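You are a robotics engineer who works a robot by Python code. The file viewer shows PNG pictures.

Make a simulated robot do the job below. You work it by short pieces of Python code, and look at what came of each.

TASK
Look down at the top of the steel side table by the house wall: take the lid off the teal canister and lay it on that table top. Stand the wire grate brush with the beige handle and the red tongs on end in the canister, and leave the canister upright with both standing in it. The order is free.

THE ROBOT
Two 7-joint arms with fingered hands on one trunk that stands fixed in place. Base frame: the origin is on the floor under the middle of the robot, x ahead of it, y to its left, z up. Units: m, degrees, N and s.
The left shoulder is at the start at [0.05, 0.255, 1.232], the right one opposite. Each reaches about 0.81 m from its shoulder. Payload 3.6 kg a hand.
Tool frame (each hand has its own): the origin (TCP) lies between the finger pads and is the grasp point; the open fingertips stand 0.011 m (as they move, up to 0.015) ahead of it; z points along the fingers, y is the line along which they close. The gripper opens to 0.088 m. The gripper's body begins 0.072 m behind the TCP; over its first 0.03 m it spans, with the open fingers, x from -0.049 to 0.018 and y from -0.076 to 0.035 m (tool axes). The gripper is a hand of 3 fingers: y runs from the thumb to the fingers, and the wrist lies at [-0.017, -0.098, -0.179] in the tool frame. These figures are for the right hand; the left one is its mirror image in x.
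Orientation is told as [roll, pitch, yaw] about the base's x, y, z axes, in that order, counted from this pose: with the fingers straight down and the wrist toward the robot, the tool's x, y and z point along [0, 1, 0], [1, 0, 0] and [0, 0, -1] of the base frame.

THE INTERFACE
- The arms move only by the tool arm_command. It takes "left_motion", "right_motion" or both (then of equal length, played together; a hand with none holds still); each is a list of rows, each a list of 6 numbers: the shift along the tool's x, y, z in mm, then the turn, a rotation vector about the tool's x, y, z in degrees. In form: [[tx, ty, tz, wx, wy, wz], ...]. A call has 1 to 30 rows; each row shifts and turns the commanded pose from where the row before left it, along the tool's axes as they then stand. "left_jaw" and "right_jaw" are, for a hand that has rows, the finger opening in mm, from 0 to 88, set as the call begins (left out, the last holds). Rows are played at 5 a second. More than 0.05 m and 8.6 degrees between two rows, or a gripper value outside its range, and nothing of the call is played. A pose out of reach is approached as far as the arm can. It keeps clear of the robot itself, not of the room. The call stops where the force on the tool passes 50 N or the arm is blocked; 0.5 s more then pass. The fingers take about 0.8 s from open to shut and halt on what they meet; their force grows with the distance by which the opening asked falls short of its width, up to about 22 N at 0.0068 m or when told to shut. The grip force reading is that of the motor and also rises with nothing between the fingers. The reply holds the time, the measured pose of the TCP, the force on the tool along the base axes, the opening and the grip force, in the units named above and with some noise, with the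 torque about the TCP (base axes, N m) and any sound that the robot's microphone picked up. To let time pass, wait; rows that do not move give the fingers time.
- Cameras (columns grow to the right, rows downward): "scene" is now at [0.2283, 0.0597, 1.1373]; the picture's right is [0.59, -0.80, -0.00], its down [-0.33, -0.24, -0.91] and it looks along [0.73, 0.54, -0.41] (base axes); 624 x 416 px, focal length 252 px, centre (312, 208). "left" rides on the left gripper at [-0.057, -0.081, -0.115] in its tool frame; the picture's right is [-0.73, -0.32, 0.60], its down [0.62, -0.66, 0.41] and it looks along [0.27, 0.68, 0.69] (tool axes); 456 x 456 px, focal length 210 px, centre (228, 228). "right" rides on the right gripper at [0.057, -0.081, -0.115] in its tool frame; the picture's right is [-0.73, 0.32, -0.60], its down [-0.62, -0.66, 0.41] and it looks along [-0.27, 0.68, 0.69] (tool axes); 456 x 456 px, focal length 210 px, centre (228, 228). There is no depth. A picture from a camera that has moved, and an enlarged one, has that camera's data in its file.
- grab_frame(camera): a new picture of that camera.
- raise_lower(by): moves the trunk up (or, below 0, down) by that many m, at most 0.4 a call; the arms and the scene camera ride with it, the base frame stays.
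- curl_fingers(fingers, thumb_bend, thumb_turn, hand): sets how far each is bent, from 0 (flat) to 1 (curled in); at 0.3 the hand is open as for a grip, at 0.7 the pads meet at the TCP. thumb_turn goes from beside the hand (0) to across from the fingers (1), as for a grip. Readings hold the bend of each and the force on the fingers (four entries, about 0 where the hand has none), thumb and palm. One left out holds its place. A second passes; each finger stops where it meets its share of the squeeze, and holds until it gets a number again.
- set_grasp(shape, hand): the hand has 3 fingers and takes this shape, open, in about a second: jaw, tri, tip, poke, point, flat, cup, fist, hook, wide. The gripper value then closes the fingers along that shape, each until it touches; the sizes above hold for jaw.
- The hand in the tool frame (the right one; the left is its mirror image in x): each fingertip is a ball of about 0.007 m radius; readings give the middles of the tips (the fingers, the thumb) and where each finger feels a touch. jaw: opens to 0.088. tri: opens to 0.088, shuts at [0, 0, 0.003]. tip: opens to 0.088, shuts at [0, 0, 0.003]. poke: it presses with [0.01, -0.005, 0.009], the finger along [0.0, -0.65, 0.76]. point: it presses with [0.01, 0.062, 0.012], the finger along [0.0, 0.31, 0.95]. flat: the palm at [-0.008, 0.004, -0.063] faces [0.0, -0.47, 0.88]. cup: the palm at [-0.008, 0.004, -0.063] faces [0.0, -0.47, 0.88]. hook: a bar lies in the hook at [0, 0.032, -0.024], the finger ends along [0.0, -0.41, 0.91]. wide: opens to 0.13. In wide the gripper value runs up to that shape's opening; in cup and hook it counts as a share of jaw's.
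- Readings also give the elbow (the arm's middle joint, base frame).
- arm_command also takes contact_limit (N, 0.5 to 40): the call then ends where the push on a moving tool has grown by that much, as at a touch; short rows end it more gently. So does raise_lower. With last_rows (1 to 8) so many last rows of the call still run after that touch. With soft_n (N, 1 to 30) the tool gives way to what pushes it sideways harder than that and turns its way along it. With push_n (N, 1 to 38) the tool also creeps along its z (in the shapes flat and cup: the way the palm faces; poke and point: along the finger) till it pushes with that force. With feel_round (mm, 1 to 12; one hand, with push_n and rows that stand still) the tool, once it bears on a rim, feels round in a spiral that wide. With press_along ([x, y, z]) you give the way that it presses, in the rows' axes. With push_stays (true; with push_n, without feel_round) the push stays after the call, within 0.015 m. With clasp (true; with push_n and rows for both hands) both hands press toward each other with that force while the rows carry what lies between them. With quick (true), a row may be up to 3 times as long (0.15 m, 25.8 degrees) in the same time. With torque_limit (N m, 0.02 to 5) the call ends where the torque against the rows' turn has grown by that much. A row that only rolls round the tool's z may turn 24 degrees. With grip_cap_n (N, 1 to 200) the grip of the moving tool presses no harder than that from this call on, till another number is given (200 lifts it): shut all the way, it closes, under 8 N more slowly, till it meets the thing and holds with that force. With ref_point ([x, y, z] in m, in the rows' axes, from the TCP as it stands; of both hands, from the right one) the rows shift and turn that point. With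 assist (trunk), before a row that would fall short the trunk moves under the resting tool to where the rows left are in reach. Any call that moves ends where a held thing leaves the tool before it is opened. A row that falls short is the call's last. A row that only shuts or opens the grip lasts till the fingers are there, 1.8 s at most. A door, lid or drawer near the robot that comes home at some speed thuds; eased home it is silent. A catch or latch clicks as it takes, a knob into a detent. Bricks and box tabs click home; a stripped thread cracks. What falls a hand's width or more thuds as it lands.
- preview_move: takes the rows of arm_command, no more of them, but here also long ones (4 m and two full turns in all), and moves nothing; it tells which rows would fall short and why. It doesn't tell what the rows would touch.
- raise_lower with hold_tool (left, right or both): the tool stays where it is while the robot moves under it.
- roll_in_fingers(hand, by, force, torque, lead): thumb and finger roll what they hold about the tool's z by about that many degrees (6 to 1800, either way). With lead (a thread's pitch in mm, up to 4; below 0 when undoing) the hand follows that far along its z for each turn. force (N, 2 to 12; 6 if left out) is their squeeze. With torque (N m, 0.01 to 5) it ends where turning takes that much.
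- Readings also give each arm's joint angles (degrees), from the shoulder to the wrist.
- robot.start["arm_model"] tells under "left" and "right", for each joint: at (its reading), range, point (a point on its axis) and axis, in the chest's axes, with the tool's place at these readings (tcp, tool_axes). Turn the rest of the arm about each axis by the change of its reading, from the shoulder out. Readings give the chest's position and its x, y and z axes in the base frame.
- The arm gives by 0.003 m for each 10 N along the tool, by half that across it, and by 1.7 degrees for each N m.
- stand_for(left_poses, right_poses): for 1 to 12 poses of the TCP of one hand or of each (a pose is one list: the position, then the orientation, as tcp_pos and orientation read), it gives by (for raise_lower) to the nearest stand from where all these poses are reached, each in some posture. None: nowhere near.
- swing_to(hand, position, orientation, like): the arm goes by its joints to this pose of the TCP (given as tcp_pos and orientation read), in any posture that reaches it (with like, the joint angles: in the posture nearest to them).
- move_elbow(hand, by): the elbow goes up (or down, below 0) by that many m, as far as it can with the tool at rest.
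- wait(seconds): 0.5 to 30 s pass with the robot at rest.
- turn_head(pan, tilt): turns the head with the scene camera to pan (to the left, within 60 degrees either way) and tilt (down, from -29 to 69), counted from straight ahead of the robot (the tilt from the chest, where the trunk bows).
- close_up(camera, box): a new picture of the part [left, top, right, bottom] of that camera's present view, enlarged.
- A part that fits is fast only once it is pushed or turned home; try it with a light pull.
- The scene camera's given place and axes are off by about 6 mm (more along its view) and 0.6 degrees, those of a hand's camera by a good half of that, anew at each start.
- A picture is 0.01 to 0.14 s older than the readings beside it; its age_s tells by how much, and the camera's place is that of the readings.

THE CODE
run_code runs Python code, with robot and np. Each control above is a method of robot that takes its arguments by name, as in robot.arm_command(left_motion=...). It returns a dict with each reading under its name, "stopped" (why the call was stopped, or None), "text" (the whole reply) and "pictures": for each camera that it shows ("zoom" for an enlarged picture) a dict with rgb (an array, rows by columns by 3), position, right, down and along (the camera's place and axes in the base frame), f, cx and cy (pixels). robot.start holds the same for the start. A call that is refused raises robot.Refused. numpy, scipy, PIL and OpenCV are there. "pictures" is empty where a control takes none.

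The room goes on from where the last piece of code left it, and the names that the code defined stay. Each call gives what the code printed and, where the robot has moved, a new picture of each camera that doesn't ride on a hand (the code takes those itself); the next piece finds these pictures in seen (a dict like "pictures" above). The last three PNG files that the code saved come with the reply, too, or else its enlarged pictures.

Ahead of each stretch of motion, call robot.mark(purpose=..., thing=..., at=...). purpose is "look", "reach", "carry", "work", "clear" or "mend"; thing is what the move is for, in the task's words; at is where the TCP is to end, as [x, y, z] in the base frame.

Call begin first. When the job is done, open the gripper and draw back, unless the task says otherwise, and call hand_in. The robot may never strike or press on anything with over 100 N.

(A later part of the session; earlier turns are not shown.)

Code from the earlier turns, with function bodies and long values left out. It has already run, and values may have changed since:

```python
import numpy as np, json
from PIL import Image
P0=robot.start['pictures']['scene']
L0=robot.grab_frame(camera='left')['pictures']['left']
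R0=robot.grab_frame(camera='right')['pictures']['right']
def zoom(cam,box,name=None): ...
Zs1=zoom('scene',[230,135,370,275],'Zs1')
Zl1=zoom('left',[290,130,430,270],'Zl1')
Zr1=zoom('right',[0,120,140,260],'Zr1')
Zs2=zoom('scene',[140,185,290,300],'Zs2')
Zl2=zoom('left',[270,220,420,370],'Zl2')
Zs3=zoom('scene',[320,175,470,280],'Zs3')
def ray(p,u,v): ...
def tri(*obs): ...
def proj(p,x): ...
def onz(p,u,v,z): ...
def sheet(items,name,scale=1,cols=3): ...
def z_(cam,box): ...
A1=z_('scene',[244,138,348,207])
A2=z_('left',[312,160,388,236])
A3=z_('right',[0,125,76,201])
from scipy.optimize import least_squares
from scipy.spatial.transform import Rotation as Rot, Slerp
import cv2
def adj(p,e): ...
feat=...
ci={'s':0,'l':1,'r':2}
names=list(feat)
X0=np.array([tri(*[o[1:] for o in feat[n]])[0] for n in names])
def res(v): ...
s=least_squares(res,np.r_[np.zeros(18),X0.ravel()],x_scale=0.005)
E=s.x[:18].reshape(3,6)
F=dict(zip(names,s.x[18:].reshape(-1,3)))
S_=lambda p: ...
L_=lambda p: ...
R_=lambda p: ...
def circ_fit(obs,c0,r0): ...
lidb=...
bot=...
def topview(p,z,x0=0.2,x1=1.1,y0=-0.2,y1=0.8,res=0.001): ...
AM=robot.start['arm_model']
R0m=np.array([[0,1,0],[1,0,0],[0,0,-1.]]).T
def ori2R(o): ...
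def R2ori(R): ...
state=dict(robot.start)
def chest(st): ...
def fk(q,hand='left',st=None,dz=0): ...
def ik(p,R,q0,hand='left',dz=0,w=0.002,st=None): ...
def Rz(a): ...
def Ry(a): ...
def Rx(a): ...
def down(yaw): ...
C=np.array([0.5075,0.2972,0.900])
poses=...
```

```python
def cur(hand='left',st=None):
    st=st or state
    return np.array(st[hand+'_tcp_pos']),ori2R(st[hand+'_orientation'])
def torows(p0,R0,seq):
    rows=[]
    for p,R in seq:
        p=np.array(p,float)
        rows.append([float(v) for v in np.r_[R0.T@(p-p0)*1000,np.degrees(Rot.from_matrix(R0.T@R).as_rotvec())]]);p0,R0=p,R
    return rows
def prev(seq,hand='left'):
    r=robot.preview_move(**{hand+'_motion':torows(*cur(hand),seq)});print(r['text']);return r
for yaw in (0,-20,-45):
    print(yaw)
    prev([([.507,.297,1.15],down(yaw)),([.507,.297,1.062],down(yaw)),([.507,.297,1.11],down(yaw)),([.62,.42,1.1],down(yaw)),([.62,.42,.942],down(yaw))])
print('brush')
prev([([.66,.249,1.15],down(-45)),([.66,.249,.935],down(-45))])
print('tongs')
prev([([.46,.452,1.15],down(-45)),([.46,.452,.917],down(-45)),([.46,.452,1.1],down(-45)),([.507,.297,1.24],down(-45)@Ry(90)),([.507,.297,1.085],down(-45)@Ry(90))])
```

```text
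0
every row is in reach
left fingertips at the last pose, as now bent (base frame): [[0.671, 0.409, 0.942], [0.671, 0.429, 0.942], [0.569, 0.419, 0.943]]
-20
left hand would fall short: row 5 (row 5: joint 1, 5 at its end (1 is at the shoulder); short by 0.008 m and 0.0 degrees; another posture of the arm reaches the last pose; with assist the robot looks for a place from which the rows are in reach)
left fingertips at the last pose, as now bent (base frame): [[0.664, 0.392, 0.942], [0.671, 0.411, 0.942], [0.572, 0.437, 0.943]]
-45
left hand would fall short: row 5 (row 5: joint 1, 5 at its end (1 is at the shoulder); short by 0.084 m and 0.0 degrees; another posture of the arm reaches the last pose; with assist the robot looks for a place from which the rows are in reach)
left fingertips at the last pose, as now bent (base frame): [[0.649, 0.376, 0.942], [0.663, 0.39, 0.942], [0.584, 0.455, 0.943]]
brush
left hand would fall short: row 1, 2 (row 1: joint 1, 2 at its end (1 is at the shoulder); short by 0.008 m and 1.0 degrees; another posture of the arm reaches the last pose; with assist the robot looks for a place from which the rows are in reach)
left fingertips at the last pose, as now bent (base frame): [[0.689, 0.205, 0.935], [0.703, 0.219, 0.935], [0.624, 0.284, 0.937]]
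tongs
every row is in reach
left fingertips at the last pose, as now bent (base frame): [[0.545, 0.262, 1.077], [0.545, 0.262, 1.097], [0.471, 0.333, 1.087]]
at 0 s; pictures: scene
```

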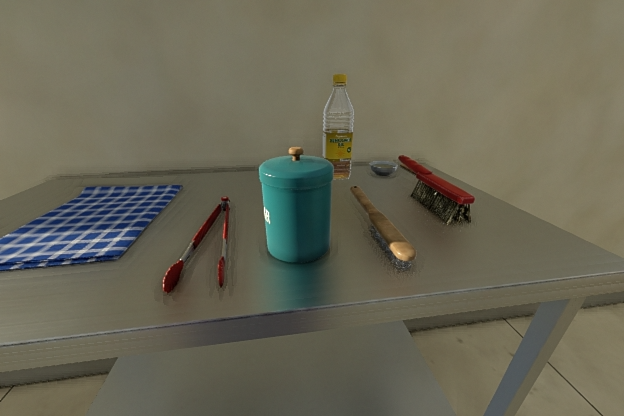

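```python
def ik_el(p,R,q0,ez,hand='left',dz=0):
    rg=np.array(AM[hand]['range']);q0=np.clip(np.array(q0,float),rg[:,0]+1.1,rg[:,1]-1.1)
    def r(q):
        pp,RR,pts=fk(q,hand,None,dz)
        return np.r_[(pp-p)*100,Rot.from_matrix(RR@R.T).as_rotvec()*20,(pts[3][2]-ez)*3]
    s=least_squares(r,q0,bounds=(rg[:,0]+1,rg[:,1]-1),max_nfev=60)
    return s.x,np.linalg.norm(s.fun[:3])*10,np.degrees(np.linalg.norm(s.fun[3:6])/20)
poses={'preknob-20':([.507,.297,1.13],down(-20)),'knob-20':([.507,.297,1.062],down(-20)),'knob-45':([.507,.297,1.062],down(-45)),'lidplace':([.61,.42,.942],down(-20)),
'brush':([.66,.249,.935],down(-45)),'brushup':([.63,.27,1.15],down(-45)),'tongs':([.46,.452,.917],down(-45)),
'over':([.507,.297,1.24],down(-45)@Ry(90)),'in':([.507,.297,1.085],down(-45)@Ry(90)),
'over-80':([.507,.297,1.24],down(-80)@Ry(90)),'in-80':([.507,.297,1.085],down(-80)@Ry(90))}
for n,(p,R) in poses.items():
    print(n)
    for ez in (1.05,1.12,1.2,1.27):
        q,e1,e2=ik_el(np.array(p),R,[30,55,0,90,60,-75,-30],ez);pts=fk(q)[2];print('   ',np.round(q),round(e1,1),round(e2,1),'elbow',np.round(pts[3],2),'wr',np.round(pts[5],2))
```

```text
preknob-20
    [  52.   28.   -4.  110.   45. -114.    4.] 0.0 0.0 elbow [0.27 0.4  1.07] wr [0.42 0.35 1.31]
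    [ 58.  47. -23. 110.  61. -98.  17.] 0.0 0.0 elbow [0.24 0.47 1.12] wr [0.42 0.35 1.31]
    [ 78.  62. -54. 110.  74. -79.  25.] 0.0 0.0 elbow [0.21 0.52 1.2 ] wr [0.42 0.35 1.31]
    [110.  66. -94. 110.  83. -63.  28.] 0.0 0.0 elbow [0.2  0.53 1.27] wr [0.42 0.35 1.31]
knob-20
    [ 42.  37. -11. 112.  49. -98.   8.] 0.0 0.0 elbow [0.22 0.44 1.05] wr [0.42 0.35 1.24]
    [ 52.  55. -33. 112.  61. -82.  20.] 0.0 0.0 elbow [0.21 0.5  1.12] wr [0.42 0.35 1.24]
    [ 79.  66. -69. 112.  70. -65.  28.] 0.0 0.0 elbow [0.2  0.53 1.2 ] wr [0.42 0.35 1.24]
    [ 113.   66. -111.  112.   76.  -51.   33.] 0.0 0.0 elbow [0.2  0.53 1.27] wr [0.42 0.35 1.24]
knob-45
    [  44.   34.   -7.  103.   62. -101.  -19.] 0.0 0.0 elbow [0.24 0.43 1.05] wr [0.45 0.38 1.24]
    [ 53.  53. -31. 103.  78. -81. -11.] 0.0 0.0 elbow [0.21 0.5  1.12] wr [0.45 0.38 1.24]
    [ 79.  65. -69. 103.  91. -62.  -9.] 0.0 0.0 elbow [0.2  0.52 1.2 ] wr [0.45 0.38 1.24]
    [ 112.   65. -111.  103.  103.  -47.  -12.] 0.0 0.0 elbow [0.2  0.52 1.27] wr [0.45 0.38 1.24]
lidplace
    [ 46.  31.  -4.  67.  44. -77. -28.] 0.0 0.0 elbow [0.25 0.41 1.05] wr [0.52 0.47 1.12]
    [ 58.  50. -47.  67.  73. -57. -15.] 0.0 0.0 elbow [0.23 0.48 1.12] wr [0.52 0.47 1.12]
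    [ 87.  55. -99.  67. 101. -37. -14.] 0.0 0.0 elbow [0.25 0.5  1.2 ] wr [0.52 0.47 1.12]
    [ 100.   52. -123.   67.  118.  -29.  -19.] 0.0 0.0 elbow [0.26 0.49 1.24] wr [0.52 0.47 1.12]
brush
    [ 59.   6.   4.  48.  29. -80. -52.] 0.0 0.0 elbow [0.32 0.29 1.08] wr [0.6  0.33 1.11]
    [ 68.  26. -52.  48.  77. -61. -37.] 0.0 0.0 elbow [0.32 0.37 1.12] wr [0.6  0.33 1.11]
    [  90.   30. -109.   48.  127.  -41.  -43.] 0.0 0.0 elbow [0.33 0.38 1.2 ] wr [0.6  0.33 1.11]
    [ 100.   24. -138.   48.  163.  -34.  -58.] 0.0 0.0 elbow [0.34 0.36 1.24] wr [0.6  0.33 1.11]
brushup
    [  74.   10.    4.   63.   31. -107.  -39.] 0.1 0.0 elbow [0.35 0.31 1.15] wr [0.57 0.35 1.33]
    [  74.   10.    4.   63.   31. -107.  -39.] 0.0 0.0 elbow [0.35 0.31 1.15] wr [0.57 0.35 1.33]
    [ 83.  33. -44.  63.  76. -86. -23.] 0.0 0.0 elbow [0.32 0.41 1.2 ] wr [0.57 0.35 1.33]
    [102.  40. -85.  63. 105. -67. -23.] 0.0 0.0 elbow [0.3  0.43 1.27] wr [0.57 0.35 1.33]
tongs
    [ 17.  52.   1.  89.  78. -77. -47.] 0.0 0.0 elbow [0.12 0.5  1.05] wr [0.4  0.53 1.1 ]
    [ 23.  68. -22.  89.  95. -59. -46.] 0.0 0.0 elbow [0.11 0.54 1.12] wr [0.4  0.53 1.1 ]
    [ 70.  79. -85.  89. 116. -42. -52.] 0.0 0.0 elbow [0.13 0.55 1.2 ] wr [0.4  0.53 1.1 ]
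    [ 110.   75. -136.   89.  133.  -34.  -61.] 0.1 0.0 elbow [0.15 0.55 1.24] wr [0.4  0.53 1.1 ]
over
    [ 44.  36. -25. 139.  -5. -86. -47.] 0.0 0.0 elbow [0.24 0.43 1.05] wr [0.31 0.24 1.26]
    [ 57.  50. -42. 139.  -1. -87. -29.] 0.0 0.0 elbow [0.23 0.48 1.12] wr [0.31 0.24 1.26]
    [ 81.  60. -69. 139.   3. -87. -11.] 0.0 0.0 elbow [0.23 0.51 1.2 ] wr [0.31 0.24 1.26]
    [ 109.   61. -100.  139.    6.  -85.    3.] 0.0 0.0 elbow [0.22 0.51 1.27] wr [0.31 0.24 1.26]
in
    [ 31.  51. -47. 133. -30. -72. -14.] 0.0 0.0 elbow [0.16 0.48 1.05] wr [0.31 0.24 1.1 ]
    [ 56.  58. -76. 133. -28. -80.   1.] 0.0 0.0 elbow [0.2  0.51 1.12] wr [0.31 0.24 1.1 ]
    [  88.   57. -113.  133.  -23.  -88.   18.] 0.0 0.0 elbow [0.24 0.5  1.2 ] wr [0.31 0.24 1.1 ]
    [ 110.   48. -139.  133.  -17.  -94.   34.] 0.0 0.0 elbow [0.27 0.47 1.27] wr [0.31 0.24 1.1 ]
over-80
    [ 27.  48.   3. 134.  52. -50. -73.] 0.0 0.0 elbow [0.15 0.49 1.05] wr [0.31 0.36 1.26]
    [ 27.  65.  -6. 134.  45. -36. -55.] 0.0 0.0 elbow [0.13 0.54 1.12] wr [0.31 0.36 1.26]
    [ 47.  81. -33. 134.  26. -25. -27.] 0.0 0.0 elbow [0.11 0.56 1.2 ] wr [0.31 0.36 1.26]
    [ 150.   82. -143.  134.   -2.  -22.    9.] 0.0 0.0 elbow [0.1  0.56 1.27] wr [0.31 0.36 1.26]
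in-80
    [  2.  55.  -8. 128.  23. -16. -57.] 0.0 0.0 elbow [0.07 0.51 1.05] wr [0.31 0.36 1.1 ]
    [ 12.  70. -25. 128. -29. -17.   4.] 0.0 0.0 elbow [0.09 0.54 1.12] wr [0.31 0.36 1.1 ]
    [ 73.  80. -95. 128. -54. -30.  38.] 0.0 0.0 elbow [0.12 0.56 1.2 ] wr [0.31 0.36 1.1 ]
    [ 118.   74. -146.  128.  -59.  -40.   50.] 0.0 0.0 elbow [0.15 0.55 1.25] wr [0.31 0.36 1.1 ]
at 0 s; pictures: none, as the robot has not moved
```

```python
uH=np.array([1,1,0])/2**.5; wH=np.array([-1,1,0])/2**.5
CAM=np.array([-0.057,-0.081,-0.115])
for d in (0.045,0.065,0.085):
  for pitch in (0,10,20):
    for roll in (0,10,20):
        p=F['hole']-uH*d; p[2]=0.936
        R=down(-45)@Ry(-pitch)@Rx(roll)
        cam=p+R@CAM; wr=p+R@np.array([0.017,-0.098,-0.179])
        rad=np.hypot(*(cam-C)[:2])
        sf=robot.stand_for(left_poses=[[float(v) for v in list(p)+list(R2ori(R))]])['text']
        print(d,pitch,roll,'z',np.round(R[:,2],2),'cam',np.round(cam,3),'rim dist %.3f'%np.hypot(rad-.052,cam[2]-1.035),'wrist dist %.3f'%np.linalg.norm(wr-[.0485,.2545,1.2317]),sf)
```

```text
0.045 0 0 z [ 0.  0. -1.] cam [0.586 0.288 1.051] rim dist 0.031 wrist dist 0.597 by: -0.3
0.045 0 10 z [-0.12  0.12 -0.98] cam [0.601 0.273 1.063] rim dist 0.053 wrist dist 0.614 by: -0.3
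0.045 0 20 z [-0.24  0.24 -0.94] cam [0.617 0.257 1.072] rim dist 0.074 wrist dist 0.634 by: -0.3
0.045 10 0 z [-0.12 -0.12 -0.98] cam [0.6   0.303 1.059] rim dist 0.048 wrist dist 0.623 by: -0.3
0.045 10 10 z [-0.24  0.   -0.97] cam [0.617 0.289 1.071] rim dist 0.068 wrist dist 0.641 by: -0.3
0.045 10 20 z [-0.36  0.13 -0.93] cam [0.634 0.274 1.08 ] rim dist 0.089 wrist dist 0.661 by: None
0.045 20 0 z [-0.24 -0.24 -0.94] cam [0.616 0.318 1.064] rim dist 0.065 wrist dist 0.650 by: -0.3
0.045 20 10 z [-0.36 -0.12 -0.93] cam [0.634 0.306 1.075] rim dist 0.085 wrist dist 0.669 by: None
0.045 20 20 z [-0.47  0.01 -0.88] cam [0.652 0.292 1.083] rim dist 0.105 wrist dist 0.689 by: None
0.065 0 0 z [ 0.  0. -1.] cam [0.572 0.274 1.051] rim dist 0.023 wrist dist 0.581 by: -0.3
0.065 0 10 z [-0.12  0.12 -0.98] cam [0.587 0.259 1.063] rim dist 0.046 wrist dist 0.598 by: -0.3
0.065 0 20 z [-0.24  0.24 -0.94] cam [0.603 0.242 1.072] rim dist 0.069 wrist dist 0.619 by: -0.3
0.065 10 0 z [-0.12 -0.12 -0.98] cam [0.586 0.288 1.059] rim dist 0.036 wrist dist 0.607 by: -0.3
0.065 10 10 z [-0.24  0.   -0.97] cam [0.603 0.275 1.071] rim dist 0.058 wrist dist 0.625 by: -0.3
0.065 10 20 z [-0.36  0.13 -0.93] cam [0.62 0.26 1.08] rim dist 0.080 wrist dist 0.646 by: -0.3
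0.065 20 0 z [-0.24 -0.24 -0.94] cam [0.602 0.304 1.064] rim dist 0.051 wrist dist 0.633 by: -0.3
0.065 20 10 z [-0.36 -0.12 -0.93] cam [0.62  0.292 1.075] rim dist 0.073 wrist dist 0.652 by: -0.3
0.065 20 20 z [-0.47  0.01 -0.88] cam [0.638 0.278 1.083] rim dist 0.093 wrist dist 0.674 by: None
0.085 0 0 z [ 0.  0. -1.] cam [0.557 0.26  1.051] rim dist 0.019 wrist dist 0.566 by: -0.3
0.085 0 10 z [-0.12  0.12 -0.98] cam [0.572 0.245 1.063] rim dist 0.042 wrist dist 0.583 by: -0.3
0.085 0 20 z [-0.24  0.24 -0.94] cam [0.589 0.228 1.072] rim dist 0.066 wrist dist 0.604 by: -0.3
0.085 10 0 z [-0.12 -0.12 -0.98] cam [0.572 0.274 1.059] rim dist 0.029 wrist dist 0.591 by: -0.3
0.085 10 10 z [-0.24  0.   -0.97] cam [0.589 0.261 1.071] rim dist 0.052 wrist dist 0.610 by: -0.3
0.085 10 20 z [-0.36  0.13 -0.93] cam [0.606 0.246 1.08 ] rim dist 0.074 wrist dist 0.631 by: -0.3
0.085 20 0 z [-0.24 -0.24 -0.94] cam [0.588 0.29  1.064] rim dist 0.040 wrist dist 0.617 by: -0.3
0.085 20 10 z [-0.36 -0.12 -0.93] cam [0.606 0.278 1.075] rim dist 0.063 wrist dist 0.637 by: -0.3
0.085 20 20 z [-0.47  0.01 -0.88] cam [0.624 0.264 1.083] rim dist 0.084 wrist dist 0.658 by: -0.3
at 0 s; pictures: scene
```

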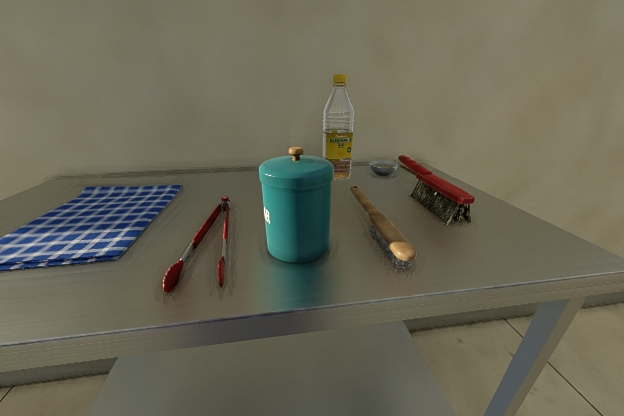

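```python
def upd(r,show=True,hand='left'):
    for k,v in r.items():
        if k not in('pictures','text'): state[k]=v
    if show: print({k:r.get(k) for k in ('stopped','time_s',hand+'_tcp_pos',hand+'_orientation',hand+'_force',hand+'_moment',hand+'_finger_gap',hand+'_gripper_force',hand+'_finger forces',hand+'_joint angles',hand+'_elbow','chest position')})
    return r
def fl(a): return [float(v) for v in a]
KN=np.array([0.5072,0.2970,1.062])
pre=KN+[0,0,0.075]
q,e1,e2=ik_el(pre,down(-45),[60,55,-30,100,80,-85,-10],1.18);print(np.round(q),e1,e2)
q0=np.array(state['left_joint angles'])
for t in np.linspace(0,1,6): 
    p,R,pts=fk(q0+(q-q0)*t);print(np.round(p,3),np.round(R2ori(R)),np.round(pts[3],2))
robot.mark(purpose='reach',thing='lid of the teal canister',at=fl(KN))
r=upd(robot.swing_to(hand='left',position=fl(pre),orientation=[0,0,-45],like=fl(q)))
print(r['text'])
def grab(cam,name=None,sc=2):
    r=robot.grab_frame(camera=cam);p=r['pictures'][cam]
    if name: Image.fromarray(p['rgb']).resize((p['rgb'].shape[1]*sc,p['rgb'].shape[0]*sc),Image.LANCZOS).save(name+'.png')
    return p
L1=grab('left','L1');R1=grab('right','R1');P1=grab('scene','P1')
```

```text
[ 72.  57. -43. 101.  87. -82.  -8.] 3.281479152861155e-11 6.672799480770856e-12
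[0.33  0.463 1.338] [ 0. -0. -0.] [0.06 0.56 1.3 ]
[0.358 0.48  1.285] [-5.  0. -4.] [0.07 0.57 1.25]
[0.395 0.469 1.233] [ -8.   0. -11.] [0.09 0.56 1.22]
[0.437 0.43  1.189] [ -9.  -1. -20.] [0.13 0.55 1.19]
[0.477 0.369 1.157] [ -6.  -1. -32.] [0.18 0.53 1.17]
[0.507 0.297 1.137] [ -0.  -0. -45.] [0.23 0.51 1.18]
{'stopped': None, 'time_s': 4.1, 'left_tcp_pos': [0.5072, 0.2967, 1.1374], 'left_orientation': [-0.1, 0.1, -44.9], 'left_force': [0.0, -0.1, 0.6], 'left_moment': [-0.04, 0.01, 0.01], 'left_finger_gap': 0.088, 'left_gripper_force': 0.1, 'left_finger forces': [0.0, 0.0, 0.1, 0.0, 0.0, 0.1], 'left_joint angles': [70.8, 57.0, -41.2, 101.9, 86.7, -83.5, -6.7], 'left_elbow': [0.2301, 0.5042, 1.1769], 'chest position': [0.0327, 0.0015, 1.2333]}
time_s: 4.1
left_tcp_pos: [0.5072, 0.2967, 1.1374]
left_orientation: [-0.1, 0.1, -44.9]
left_force: [0.0, -0.1, 0.6]
left_moment: [-0.04, 0.01, 0.01]
left_finger_gap: 0.088
left_gripper_force: 0.1
left_shape: jaw
left_bend: [0.3, 0.3, 0.97]
left_finger forces: [0.0, 0.0, 0.1, 0.0, 0.0, 0.1]
left_fingertips: [[-0.0094, 0.0507, 0.0023], [0.01, 0.0505, 0.0031], [0.0001, -0.0515, 0.0007]]
left_joint angles: [70.8, 57.0, -41.2, 101.9, 86.7, -83.5, -6.7]
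left_elbow: [0.2301, 0.5042, 1.1769]
right_tcp_pos: [0.4126, 0.0269, 1.3009]
right_orientation: [-0.2, 0.1, 0.1]
right_force: [0.4, 0.9, -0.5]
right_moment: [-0.03, -0.01, 0.02]
right_finger_gap: 0.0877
right_gripper_force: 0.1
right_shape: jaw
right_bend: [0.3, 0.3, 0.97]
right_finger forces: [0.0, 0.0, 0.0, 0.0, 0.1, 0.0]
right_fingertips: [[0.0105, 0.0506, 0.0037], [-0.0092, 0.0514, 0.0024], [-0.0004, -0.0517, 0.0015]]
right_joint angles: [123.4, 7.1, -73.2, 95.4, -96.8, 106.4, -93.9]
right_elbow: [0.3176, -0.2631, 1.3911]
trunk travel left (down, up): [-0.375, 0.382]
chest position: [0.0327, 0.0015, 1.2333]
chest axes: [[0.9968, -0.0001, -0.0804], [0.0, 1.0, -0.0011], [0.0804, 0.0011, 0.9968]]
head pan, tilt: [36.4, 24.2]
at 4 s; pictures: scene, L1.png, R1.png, P1.png
```

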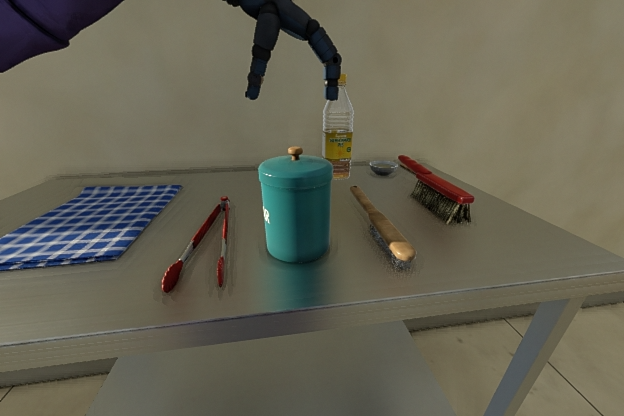

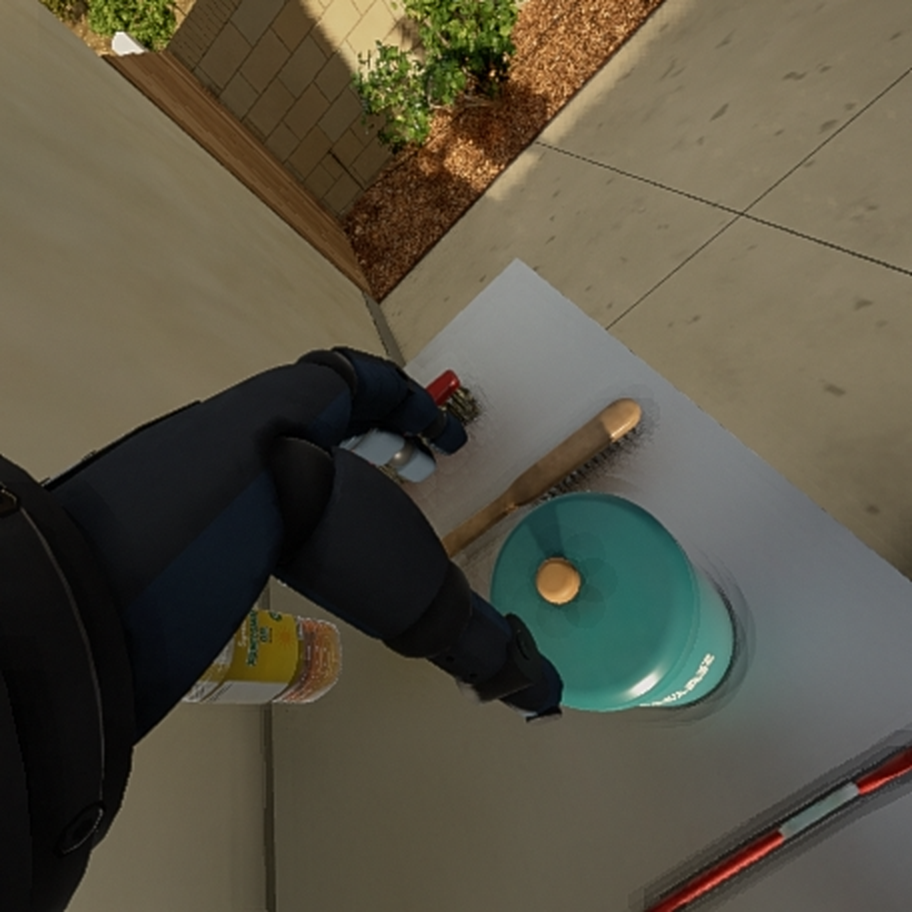

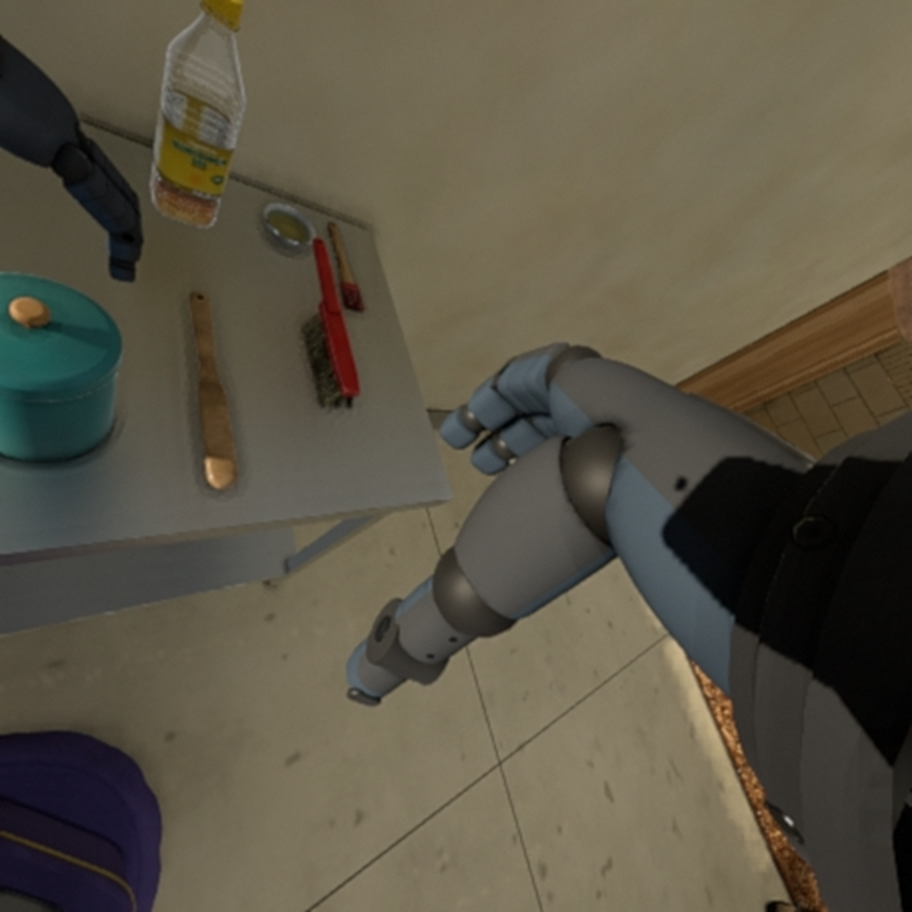

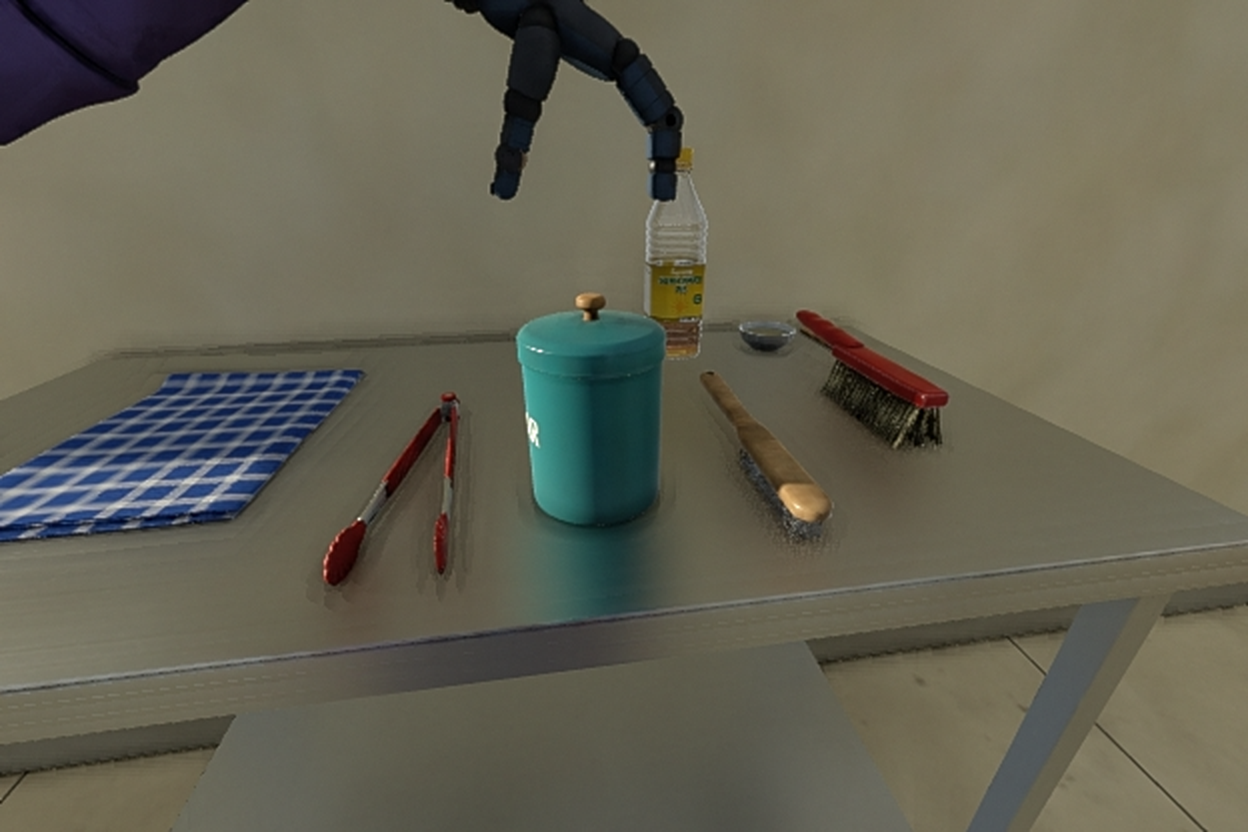

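```python
B1=z_('left',[241,252,317,328]);B2=z_('scene',[225,60,381,164])
Image.fromarray(B1['rgb']).resize((912,912),Image.LANCZOS).save('B1.png')
Image.fromarray(B2['rgb']).resize((1248,832),Image.LANCZOS).save('B2.png')
print('pred knob top',proj(B1,F['knobtop'])*2,proj(L_(B1),F['knobtop'])*2)
p,R=cur()
for t in state['left_fingertips']: print(proj(S_(B2),p+R@np.array(t))*2, proj(R_(R1),p+R@np.array(t))*2, proj(L1,p+R@np.array(t))*2)
```

```text
pred knob top [403.058  444.3513] [414.9003 445.6524]
[868.1881 269.562 ] [124.412  268.0668] [439.8195 432.0212]
[841.711  274.6501] [122.1487 247.1733] [409.8624 460.6554]
[233.5979 260.8994] [-122.6467  199.3089] [519.9648 683.7622]
at 4 s; pictures: B1.png, B2.png
```

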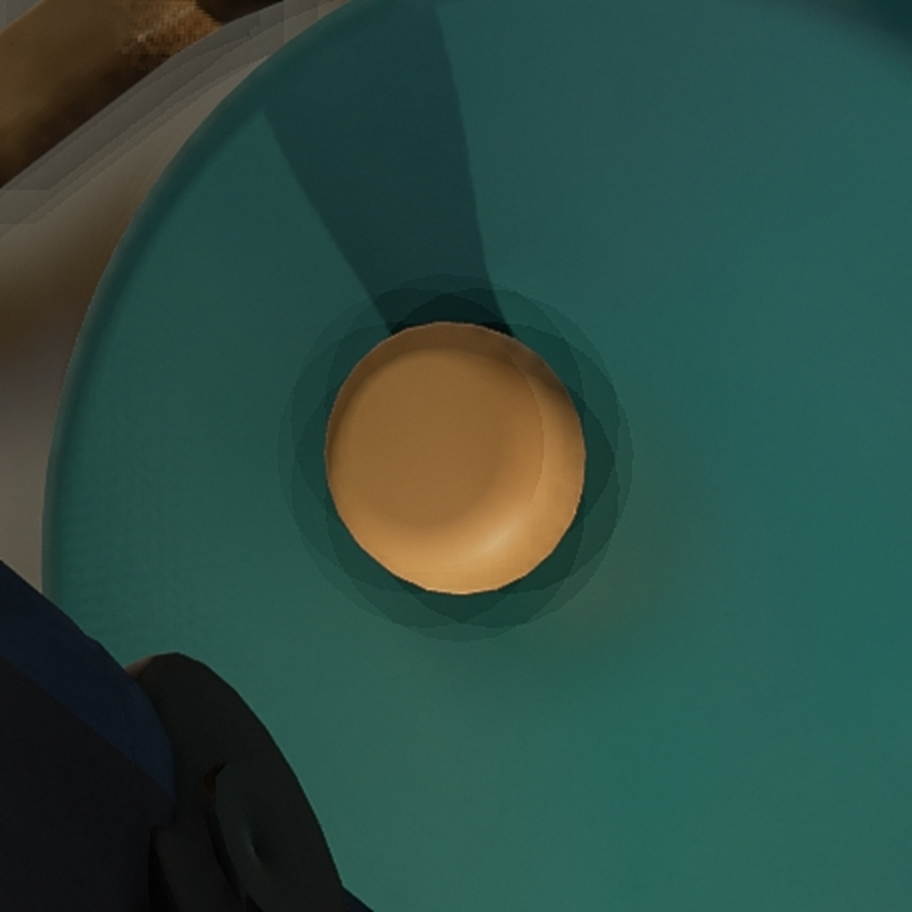

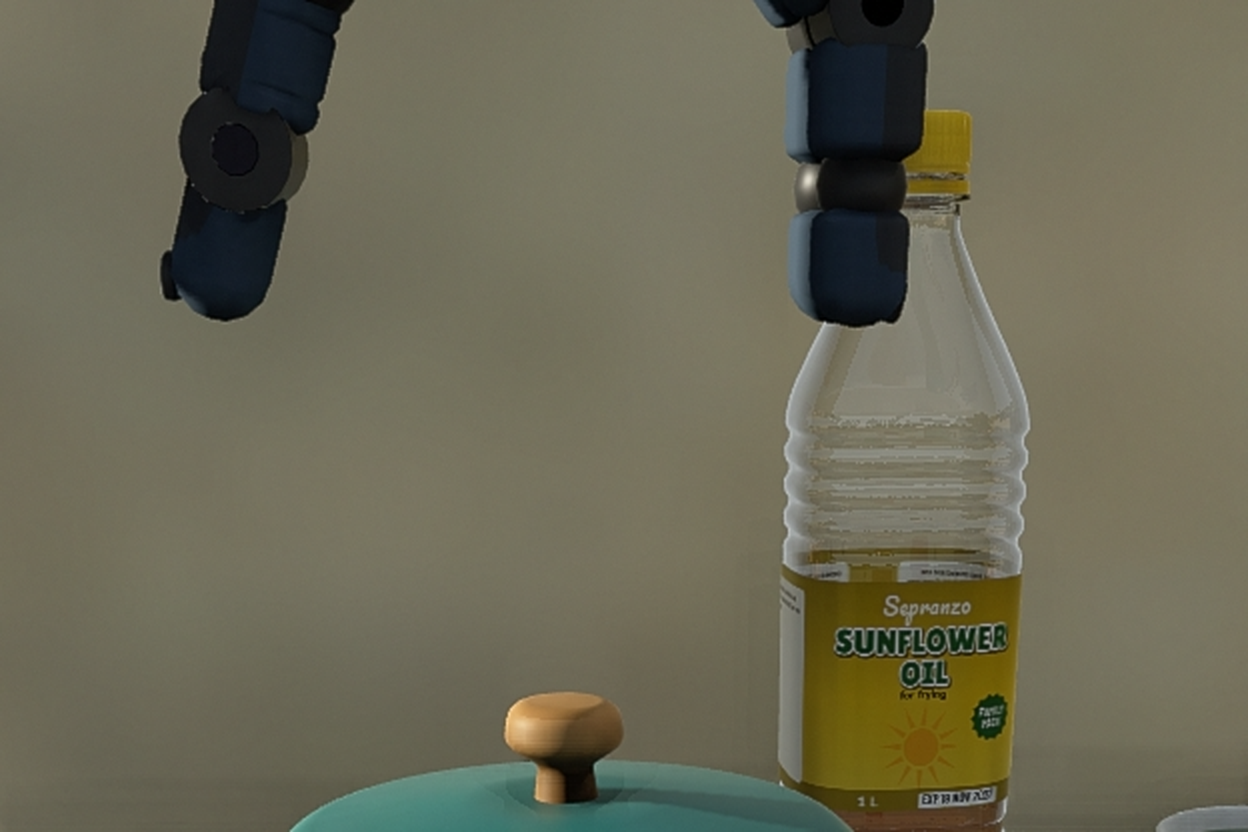

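```python
cmd={'left':(pre.copy(),down(-45))}
def line(p0,R0,p1,R1,step=0.03,ang=7,ease=True,n=None):
    p0=np.array(p0,float);p1=np.array(p1,float)
    d=np.linalg.norm(p1-p0);rv=Rot.from_matrix(R0.T@R1).as_rotvec();a=np.degrees(np.linalg.norm(rv))
    k=1.5 if ease else 1
    n=n or max(1,int(np.ceil(k*max(d/step,a/ang))))
    out=[]
    for i in range(1,n+1):
        t=i/n
        if ease:t=t*t*(3-2*t)
        out.append((p0+(p1-p0)*t,R0@Rot.from_rotvec(rv*t).as_matrix()))
    return out
def play(seq,jaw=None,show=True,start=None,**kw):
    p0,R0=start or cmd['left']
    rows=torows(p0,R0,seq)
    a=dict(left_motion=rows,**kw)
    if jaw is not None:a['left_jaw']=jaw
    r=upd(robot.arm_command(**a),show)
    cmd['left']=(np.array(seq[-1][0]),seq[-1][1]) if not r['stopped'] else cur()
    return r
def go(p,R=None,jaw=None,step=0.03,ease=True,n=None,**kw):
    p0,R0=cmd['left'];R=R0 if R is None else R
    return play(line(p0,R0,p,R,step=step,ease=ease,n=n),jaw,**kw)
def hold(n=1,jaw=None,**kw): return play([cmd['left']]*n,jaw,**kw)
KN=np.array([0.5070,0.2968,1.0625])
r=go(KN,jaw=44,step=0.022)
if not r['stopped']:
    r=hold(1,jaw=0);print(r['left_fingertips'])
P2=grab('scene','P2');L2=grab('left','L2')
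B2=z_('scene',[225,100,381,204]);Image.fromarray(B2['rgb']).resize((1248,832),Image.LANCZOS).save('B2.png')
```

```text
{'stopped': None, 'time_s': 5.8, 'left_tcp_pos': [0.5062, 0.2965, 1.0623], 'left_orientation': [-0.1, 0.2, -44.9], 'left_force': [0.7, -0.1, -0.2], 'left_moment': [0.04, 0.0, 0.03], 'left_finger_gap': 0.0421, 'left_gripper_force': 0.0, 'left_finger forces': [0.1, 0.1, 0.1, 0.0, 0.0, 0.0], 'left_joint angles': [60.3, 59.1, -42.5, 104.3, 82.7, -73.8, -9.0], 'left_elbow': [0.2077, 0.5114, 1.1513], 'chest position': [0.0327, 0.0015, 1.2333]}
{'stopped': None, 'time_s': 7.5, 'left_tcp_pos': [0.5065, 0.2963, 1.0624], 'left_orientation': [-0.1, 0.1, -44.9], 'left_force': [0.1, -0.4, -0.6], 'left_moment': [-0.01, -0.02, 0.0], 'left_finger_gap': 0.0147, 'left_gripper_force': 3.3, 'left_finger forces': [0.0, 1.9, 0.1, 0.0, 1.1, 0.0], 'left_joint angles': [60.3, 59.1, -42.5, 104.3, 82.7, -73.8, -8.9], 'left_elbow': [0.2099, 0.5133, 1.1488], 'chest position': [0.0329, 0.0015, 1.2333]}
[[-0.01, 0.0123, 0.0044], [0.0099, 0.013, 0.0047], [-0.0015, -0.0192, 0.0031]]
at 7 s; pictures: scene, P2.png, L2.png, B2.png
```

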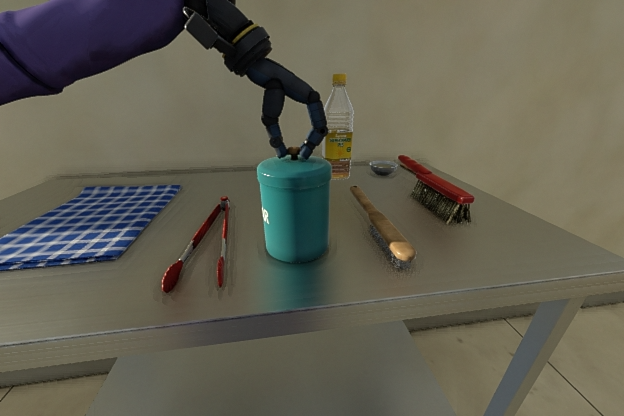

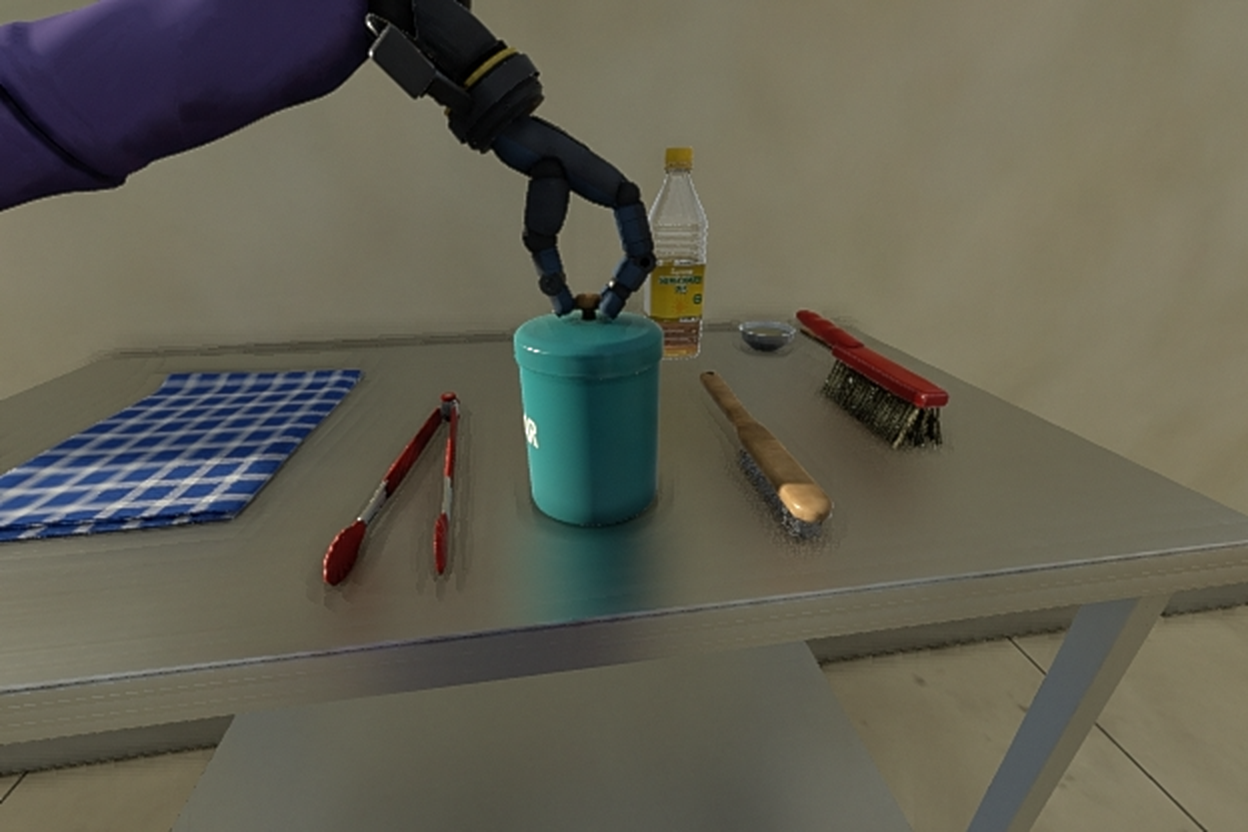

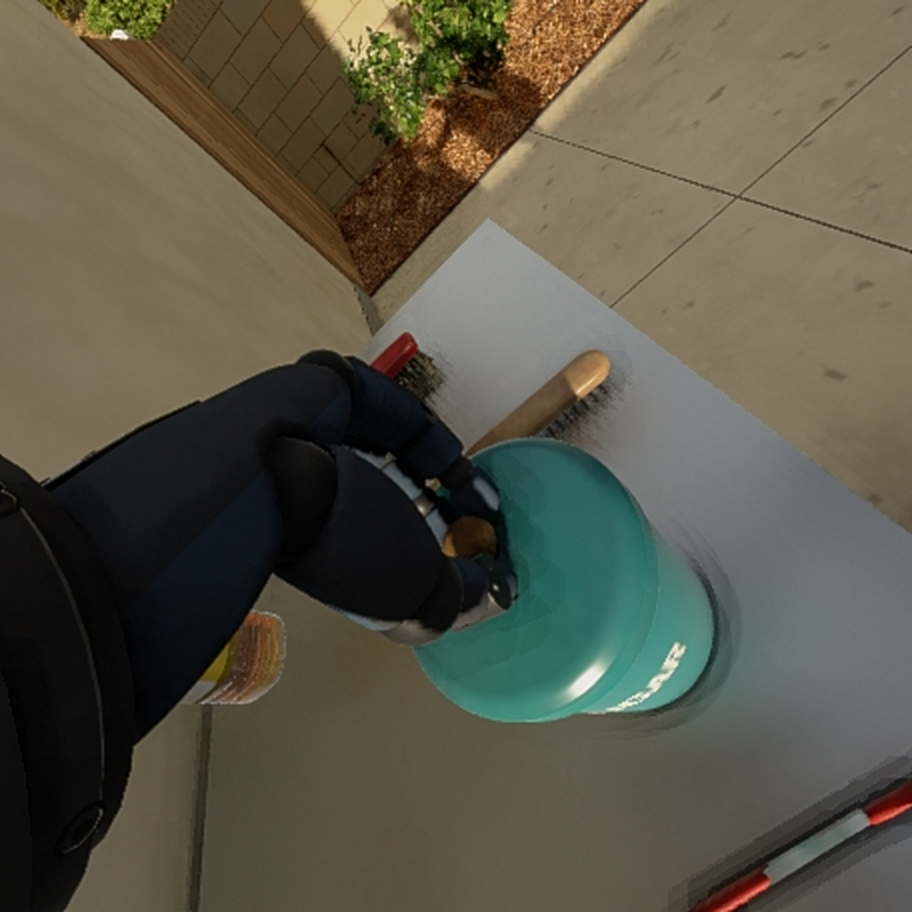

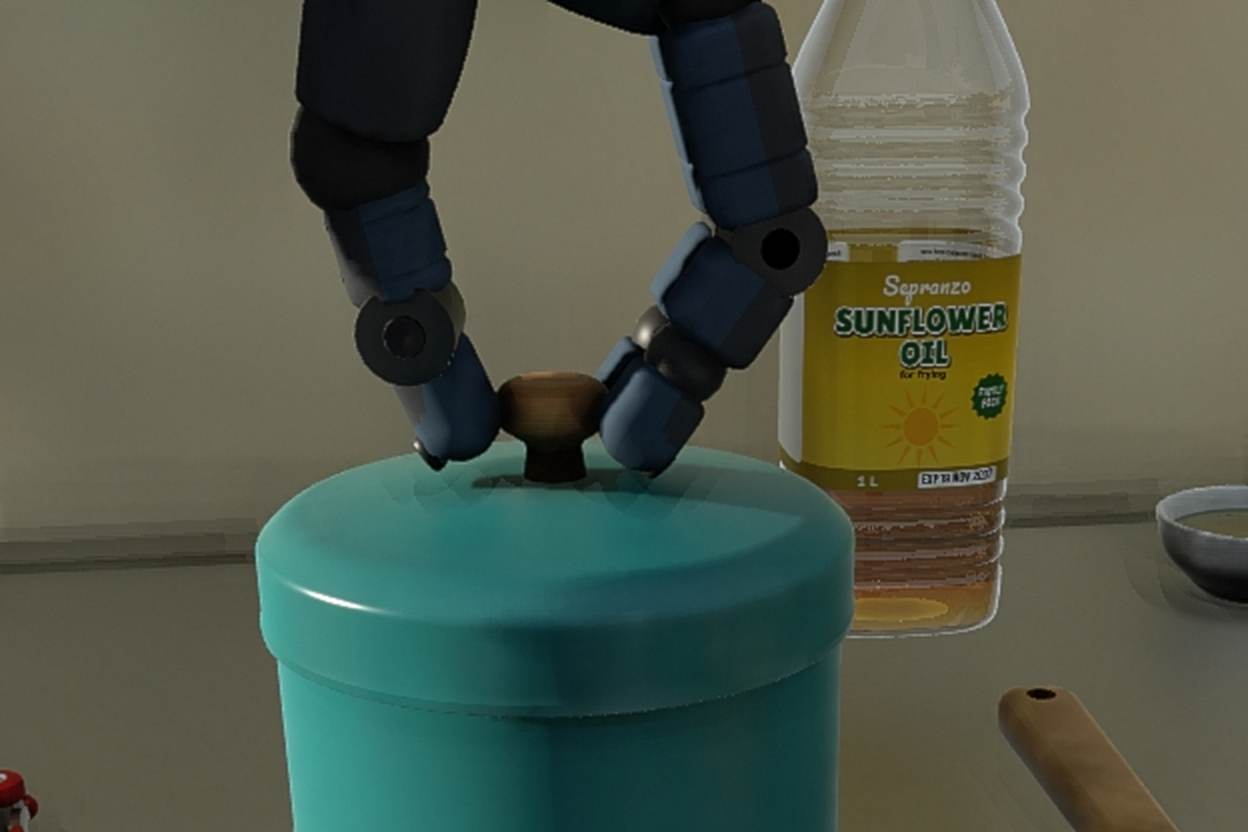

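```python
r=robot.grab_frame(camera='scene');print(r['text'])
```

```text
taken
at 7 s; pictures: none, as the robot has not moved
```

```python
robot.mark(purpose='work',thing='lid of the teal canister',at=fl(KN+[0,0,0.04]))
r=upd(robot.wait(seconds=0.5));print(r['text'])
B3=z_('scene',[225,100,381,204]);Image.fromarray(B3['rgb']).resize((1248,832),Image.LANCZOS).save('B3.png')
```

```text
{'stopped': None, 'time_s': 8.0, 'left_tcp_pos': [0.5061, 0.2967, 1.0623], 'left_orientation': [-0.1, 0.2, -44.9], 'left_force': [-0.5, 0.5, -0.3], 'left_moment': [0.02, 0.05, -0.01], 'left_finger_gap': 0.0132, 'left_gripper_force': 15.1, 'left_finger forces': [2.6, 15.8, 0.0, 0.1, 18.3, 0.1], 'left_joint angles': [60.3, 59.1, -42.5, 104.3, 82.7, -73.8, -9.0], 'left_elbow': [0.2087, 0.5139, 1.1526], 'chest position': [0.0327, 0.0016, 1.2333]}
time_s: 8.0
left_tcp_pos: [0.5061, 0.2967, 1.0623]
left_orientation: [-0.1, 0.2, -44.9]
left_force: [-0.5, 0.5, -0.3]
left_mean force: [0.42, 0.17, 0.2]
left_moment: [0.02, 0.05, -0.01]
left_finger_gap: 0.0132
left_gripper_force: 15.1
left_shape: jaw
left_bend: [0.66, 0.62, 1.0]
left_finger forces: [2.6, 15.8, 0.0, 0.1, 18.3, 0.1]
left_fingertips: [[-0.0101, 0.0122, 0.0031], [0.0094, 0.0117, 0.0029], [-0.0003, -0.0163, 0.0015]]
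left_touch: [[-0.0061, 0.007, 0.0024], [0.0072, 0.008, 0.0023], [0.0002, -0.0103, 0.0041]]
left_joint angles: [60.3, 59.1, -42.5, 104.3, 82.7, -73.8, -9.0]
left_elbow: [0.2087, 0.5139, 1.1526]
right_tcp_pos: [0.4126, 0.027, 1.3009]
right_orientation: [-0.2, 0.1, 0.1]
right_force: [0.5, -0.2, 0.3]
right_mean force: [0.28, -0.12, 0.03]
right_moment: [0.03, -0.02, 0.03]
right_finger_gap: 0.0877
right_gripper_force: 0.0
right_shape: jaw
right_bend: [0.3, 0.3, 0.97]
right_finger forces: [0.1, 0.0, 0.1, 0.1, 0.0, 0.0]
right_fingertips: [[0.0105, 0.0506, 0.0037], [-0.0092, 0.0514, 0.0024], [-0.0004, -0.0517, 0.0015]]
right_joint angles: [123.4, 7.1, -73.2, 95.4, -96.8, 106.4, -93.9]
right_elbow: [0.3176, -0.2631, 1.3911]
trunk travel left (down, up): [-0.375, 0.382]
chest position: [0.0327, 0.0016, 1.2333]
chest axes: [[0.9968, -0.0001, -0.0804], [0.0, 1.0, -0.0012], [0.0804, 0.0012, 0.9968]]
head pan, tilt: [36.4, 24.2]
at 8 s; pictures: scene, B3.png
```

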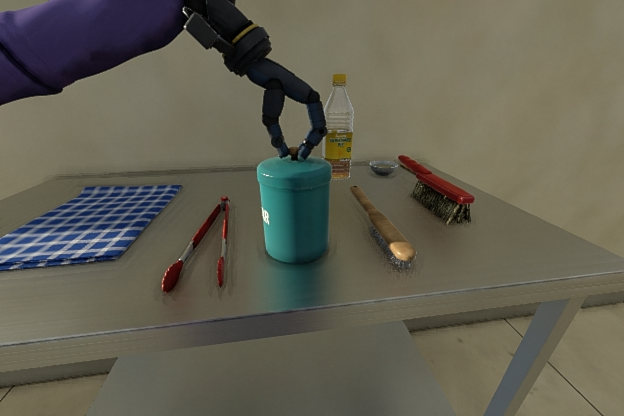

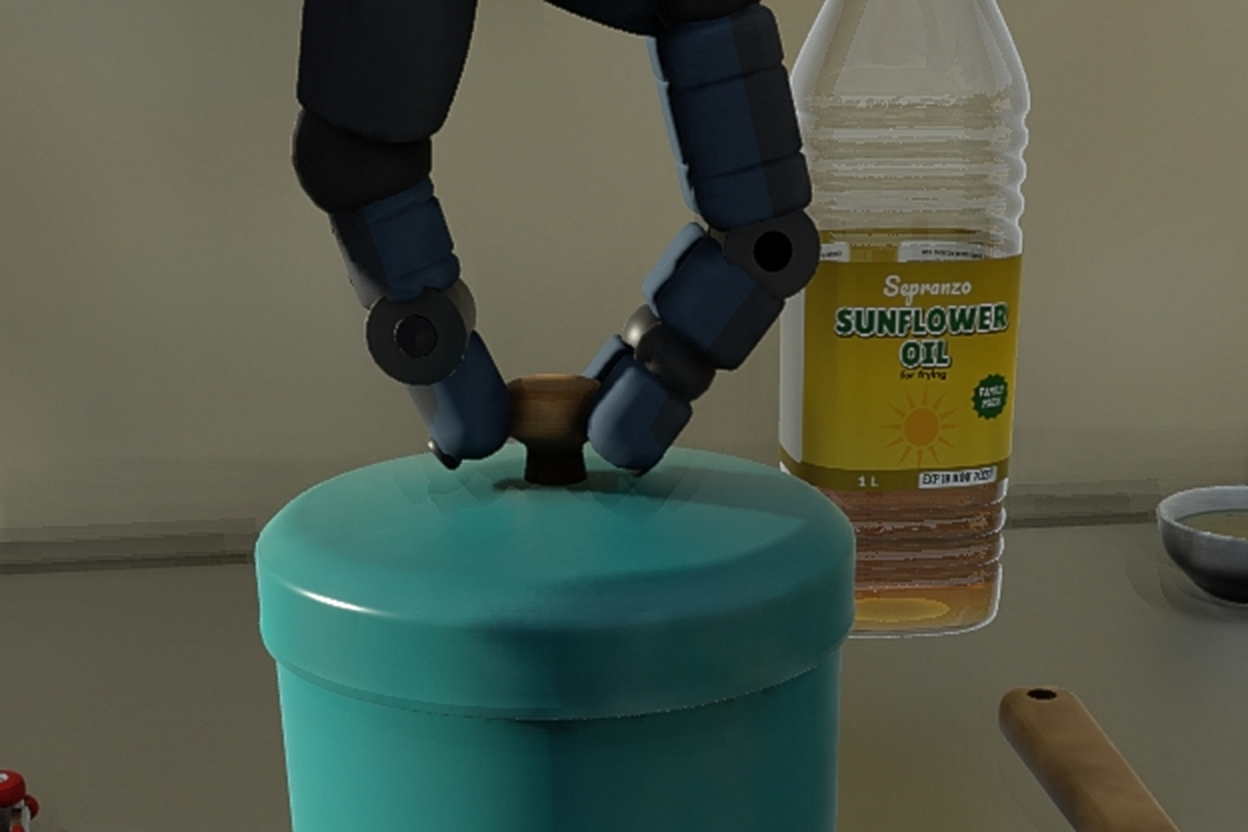

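```python
r=play(line(KN,down(-45),KN+[0,0,0.012],down(-45),n=4)+[(KN+[0,0,0.012],down(-45))]*2);print(r.get('left_mean force'),r.get('left_touch'))
B4=z_('scene',[192,130,402,270]);Image.fromarray(B4['rgb']).resize((1248,832),Image.LANCZOS).save('B4.png')
```

```text
{'stopped': None, 'time_s': 9.5, 'left_tcp_pos': [0.5069, 0.2974, 1.0745], 'left_orientation': [-0.1, 0.1, -44.9], 'left_force': [-0.5, -0.1, -0.8], 'left_moment': [-0.01, 0.02, -0.01], 'left_finger_gap': 0.0112, 'left_gripper_force': 22.1, 'left_finger forces': [4.4, 15.9, 0.0, 0.0, 19.3, 0.0], 'left_joint angles': [61.8, 58.8, -42.1, 104.2, 83.3, -75.5, -8.5], 'left_elbow': [0.2132, 0.5105, 1.1559], 'chest position': [0.0327, 0.0016, 1.2333]}
[-0.49, 0.53, -0.54] [[-0.0068, 0.0065, 0.0029], [0.0064, 0.008, 0.0037], [-0.0013, -0.011, 0.0039]]
at 10 s; pictures: scene, B4.png
```

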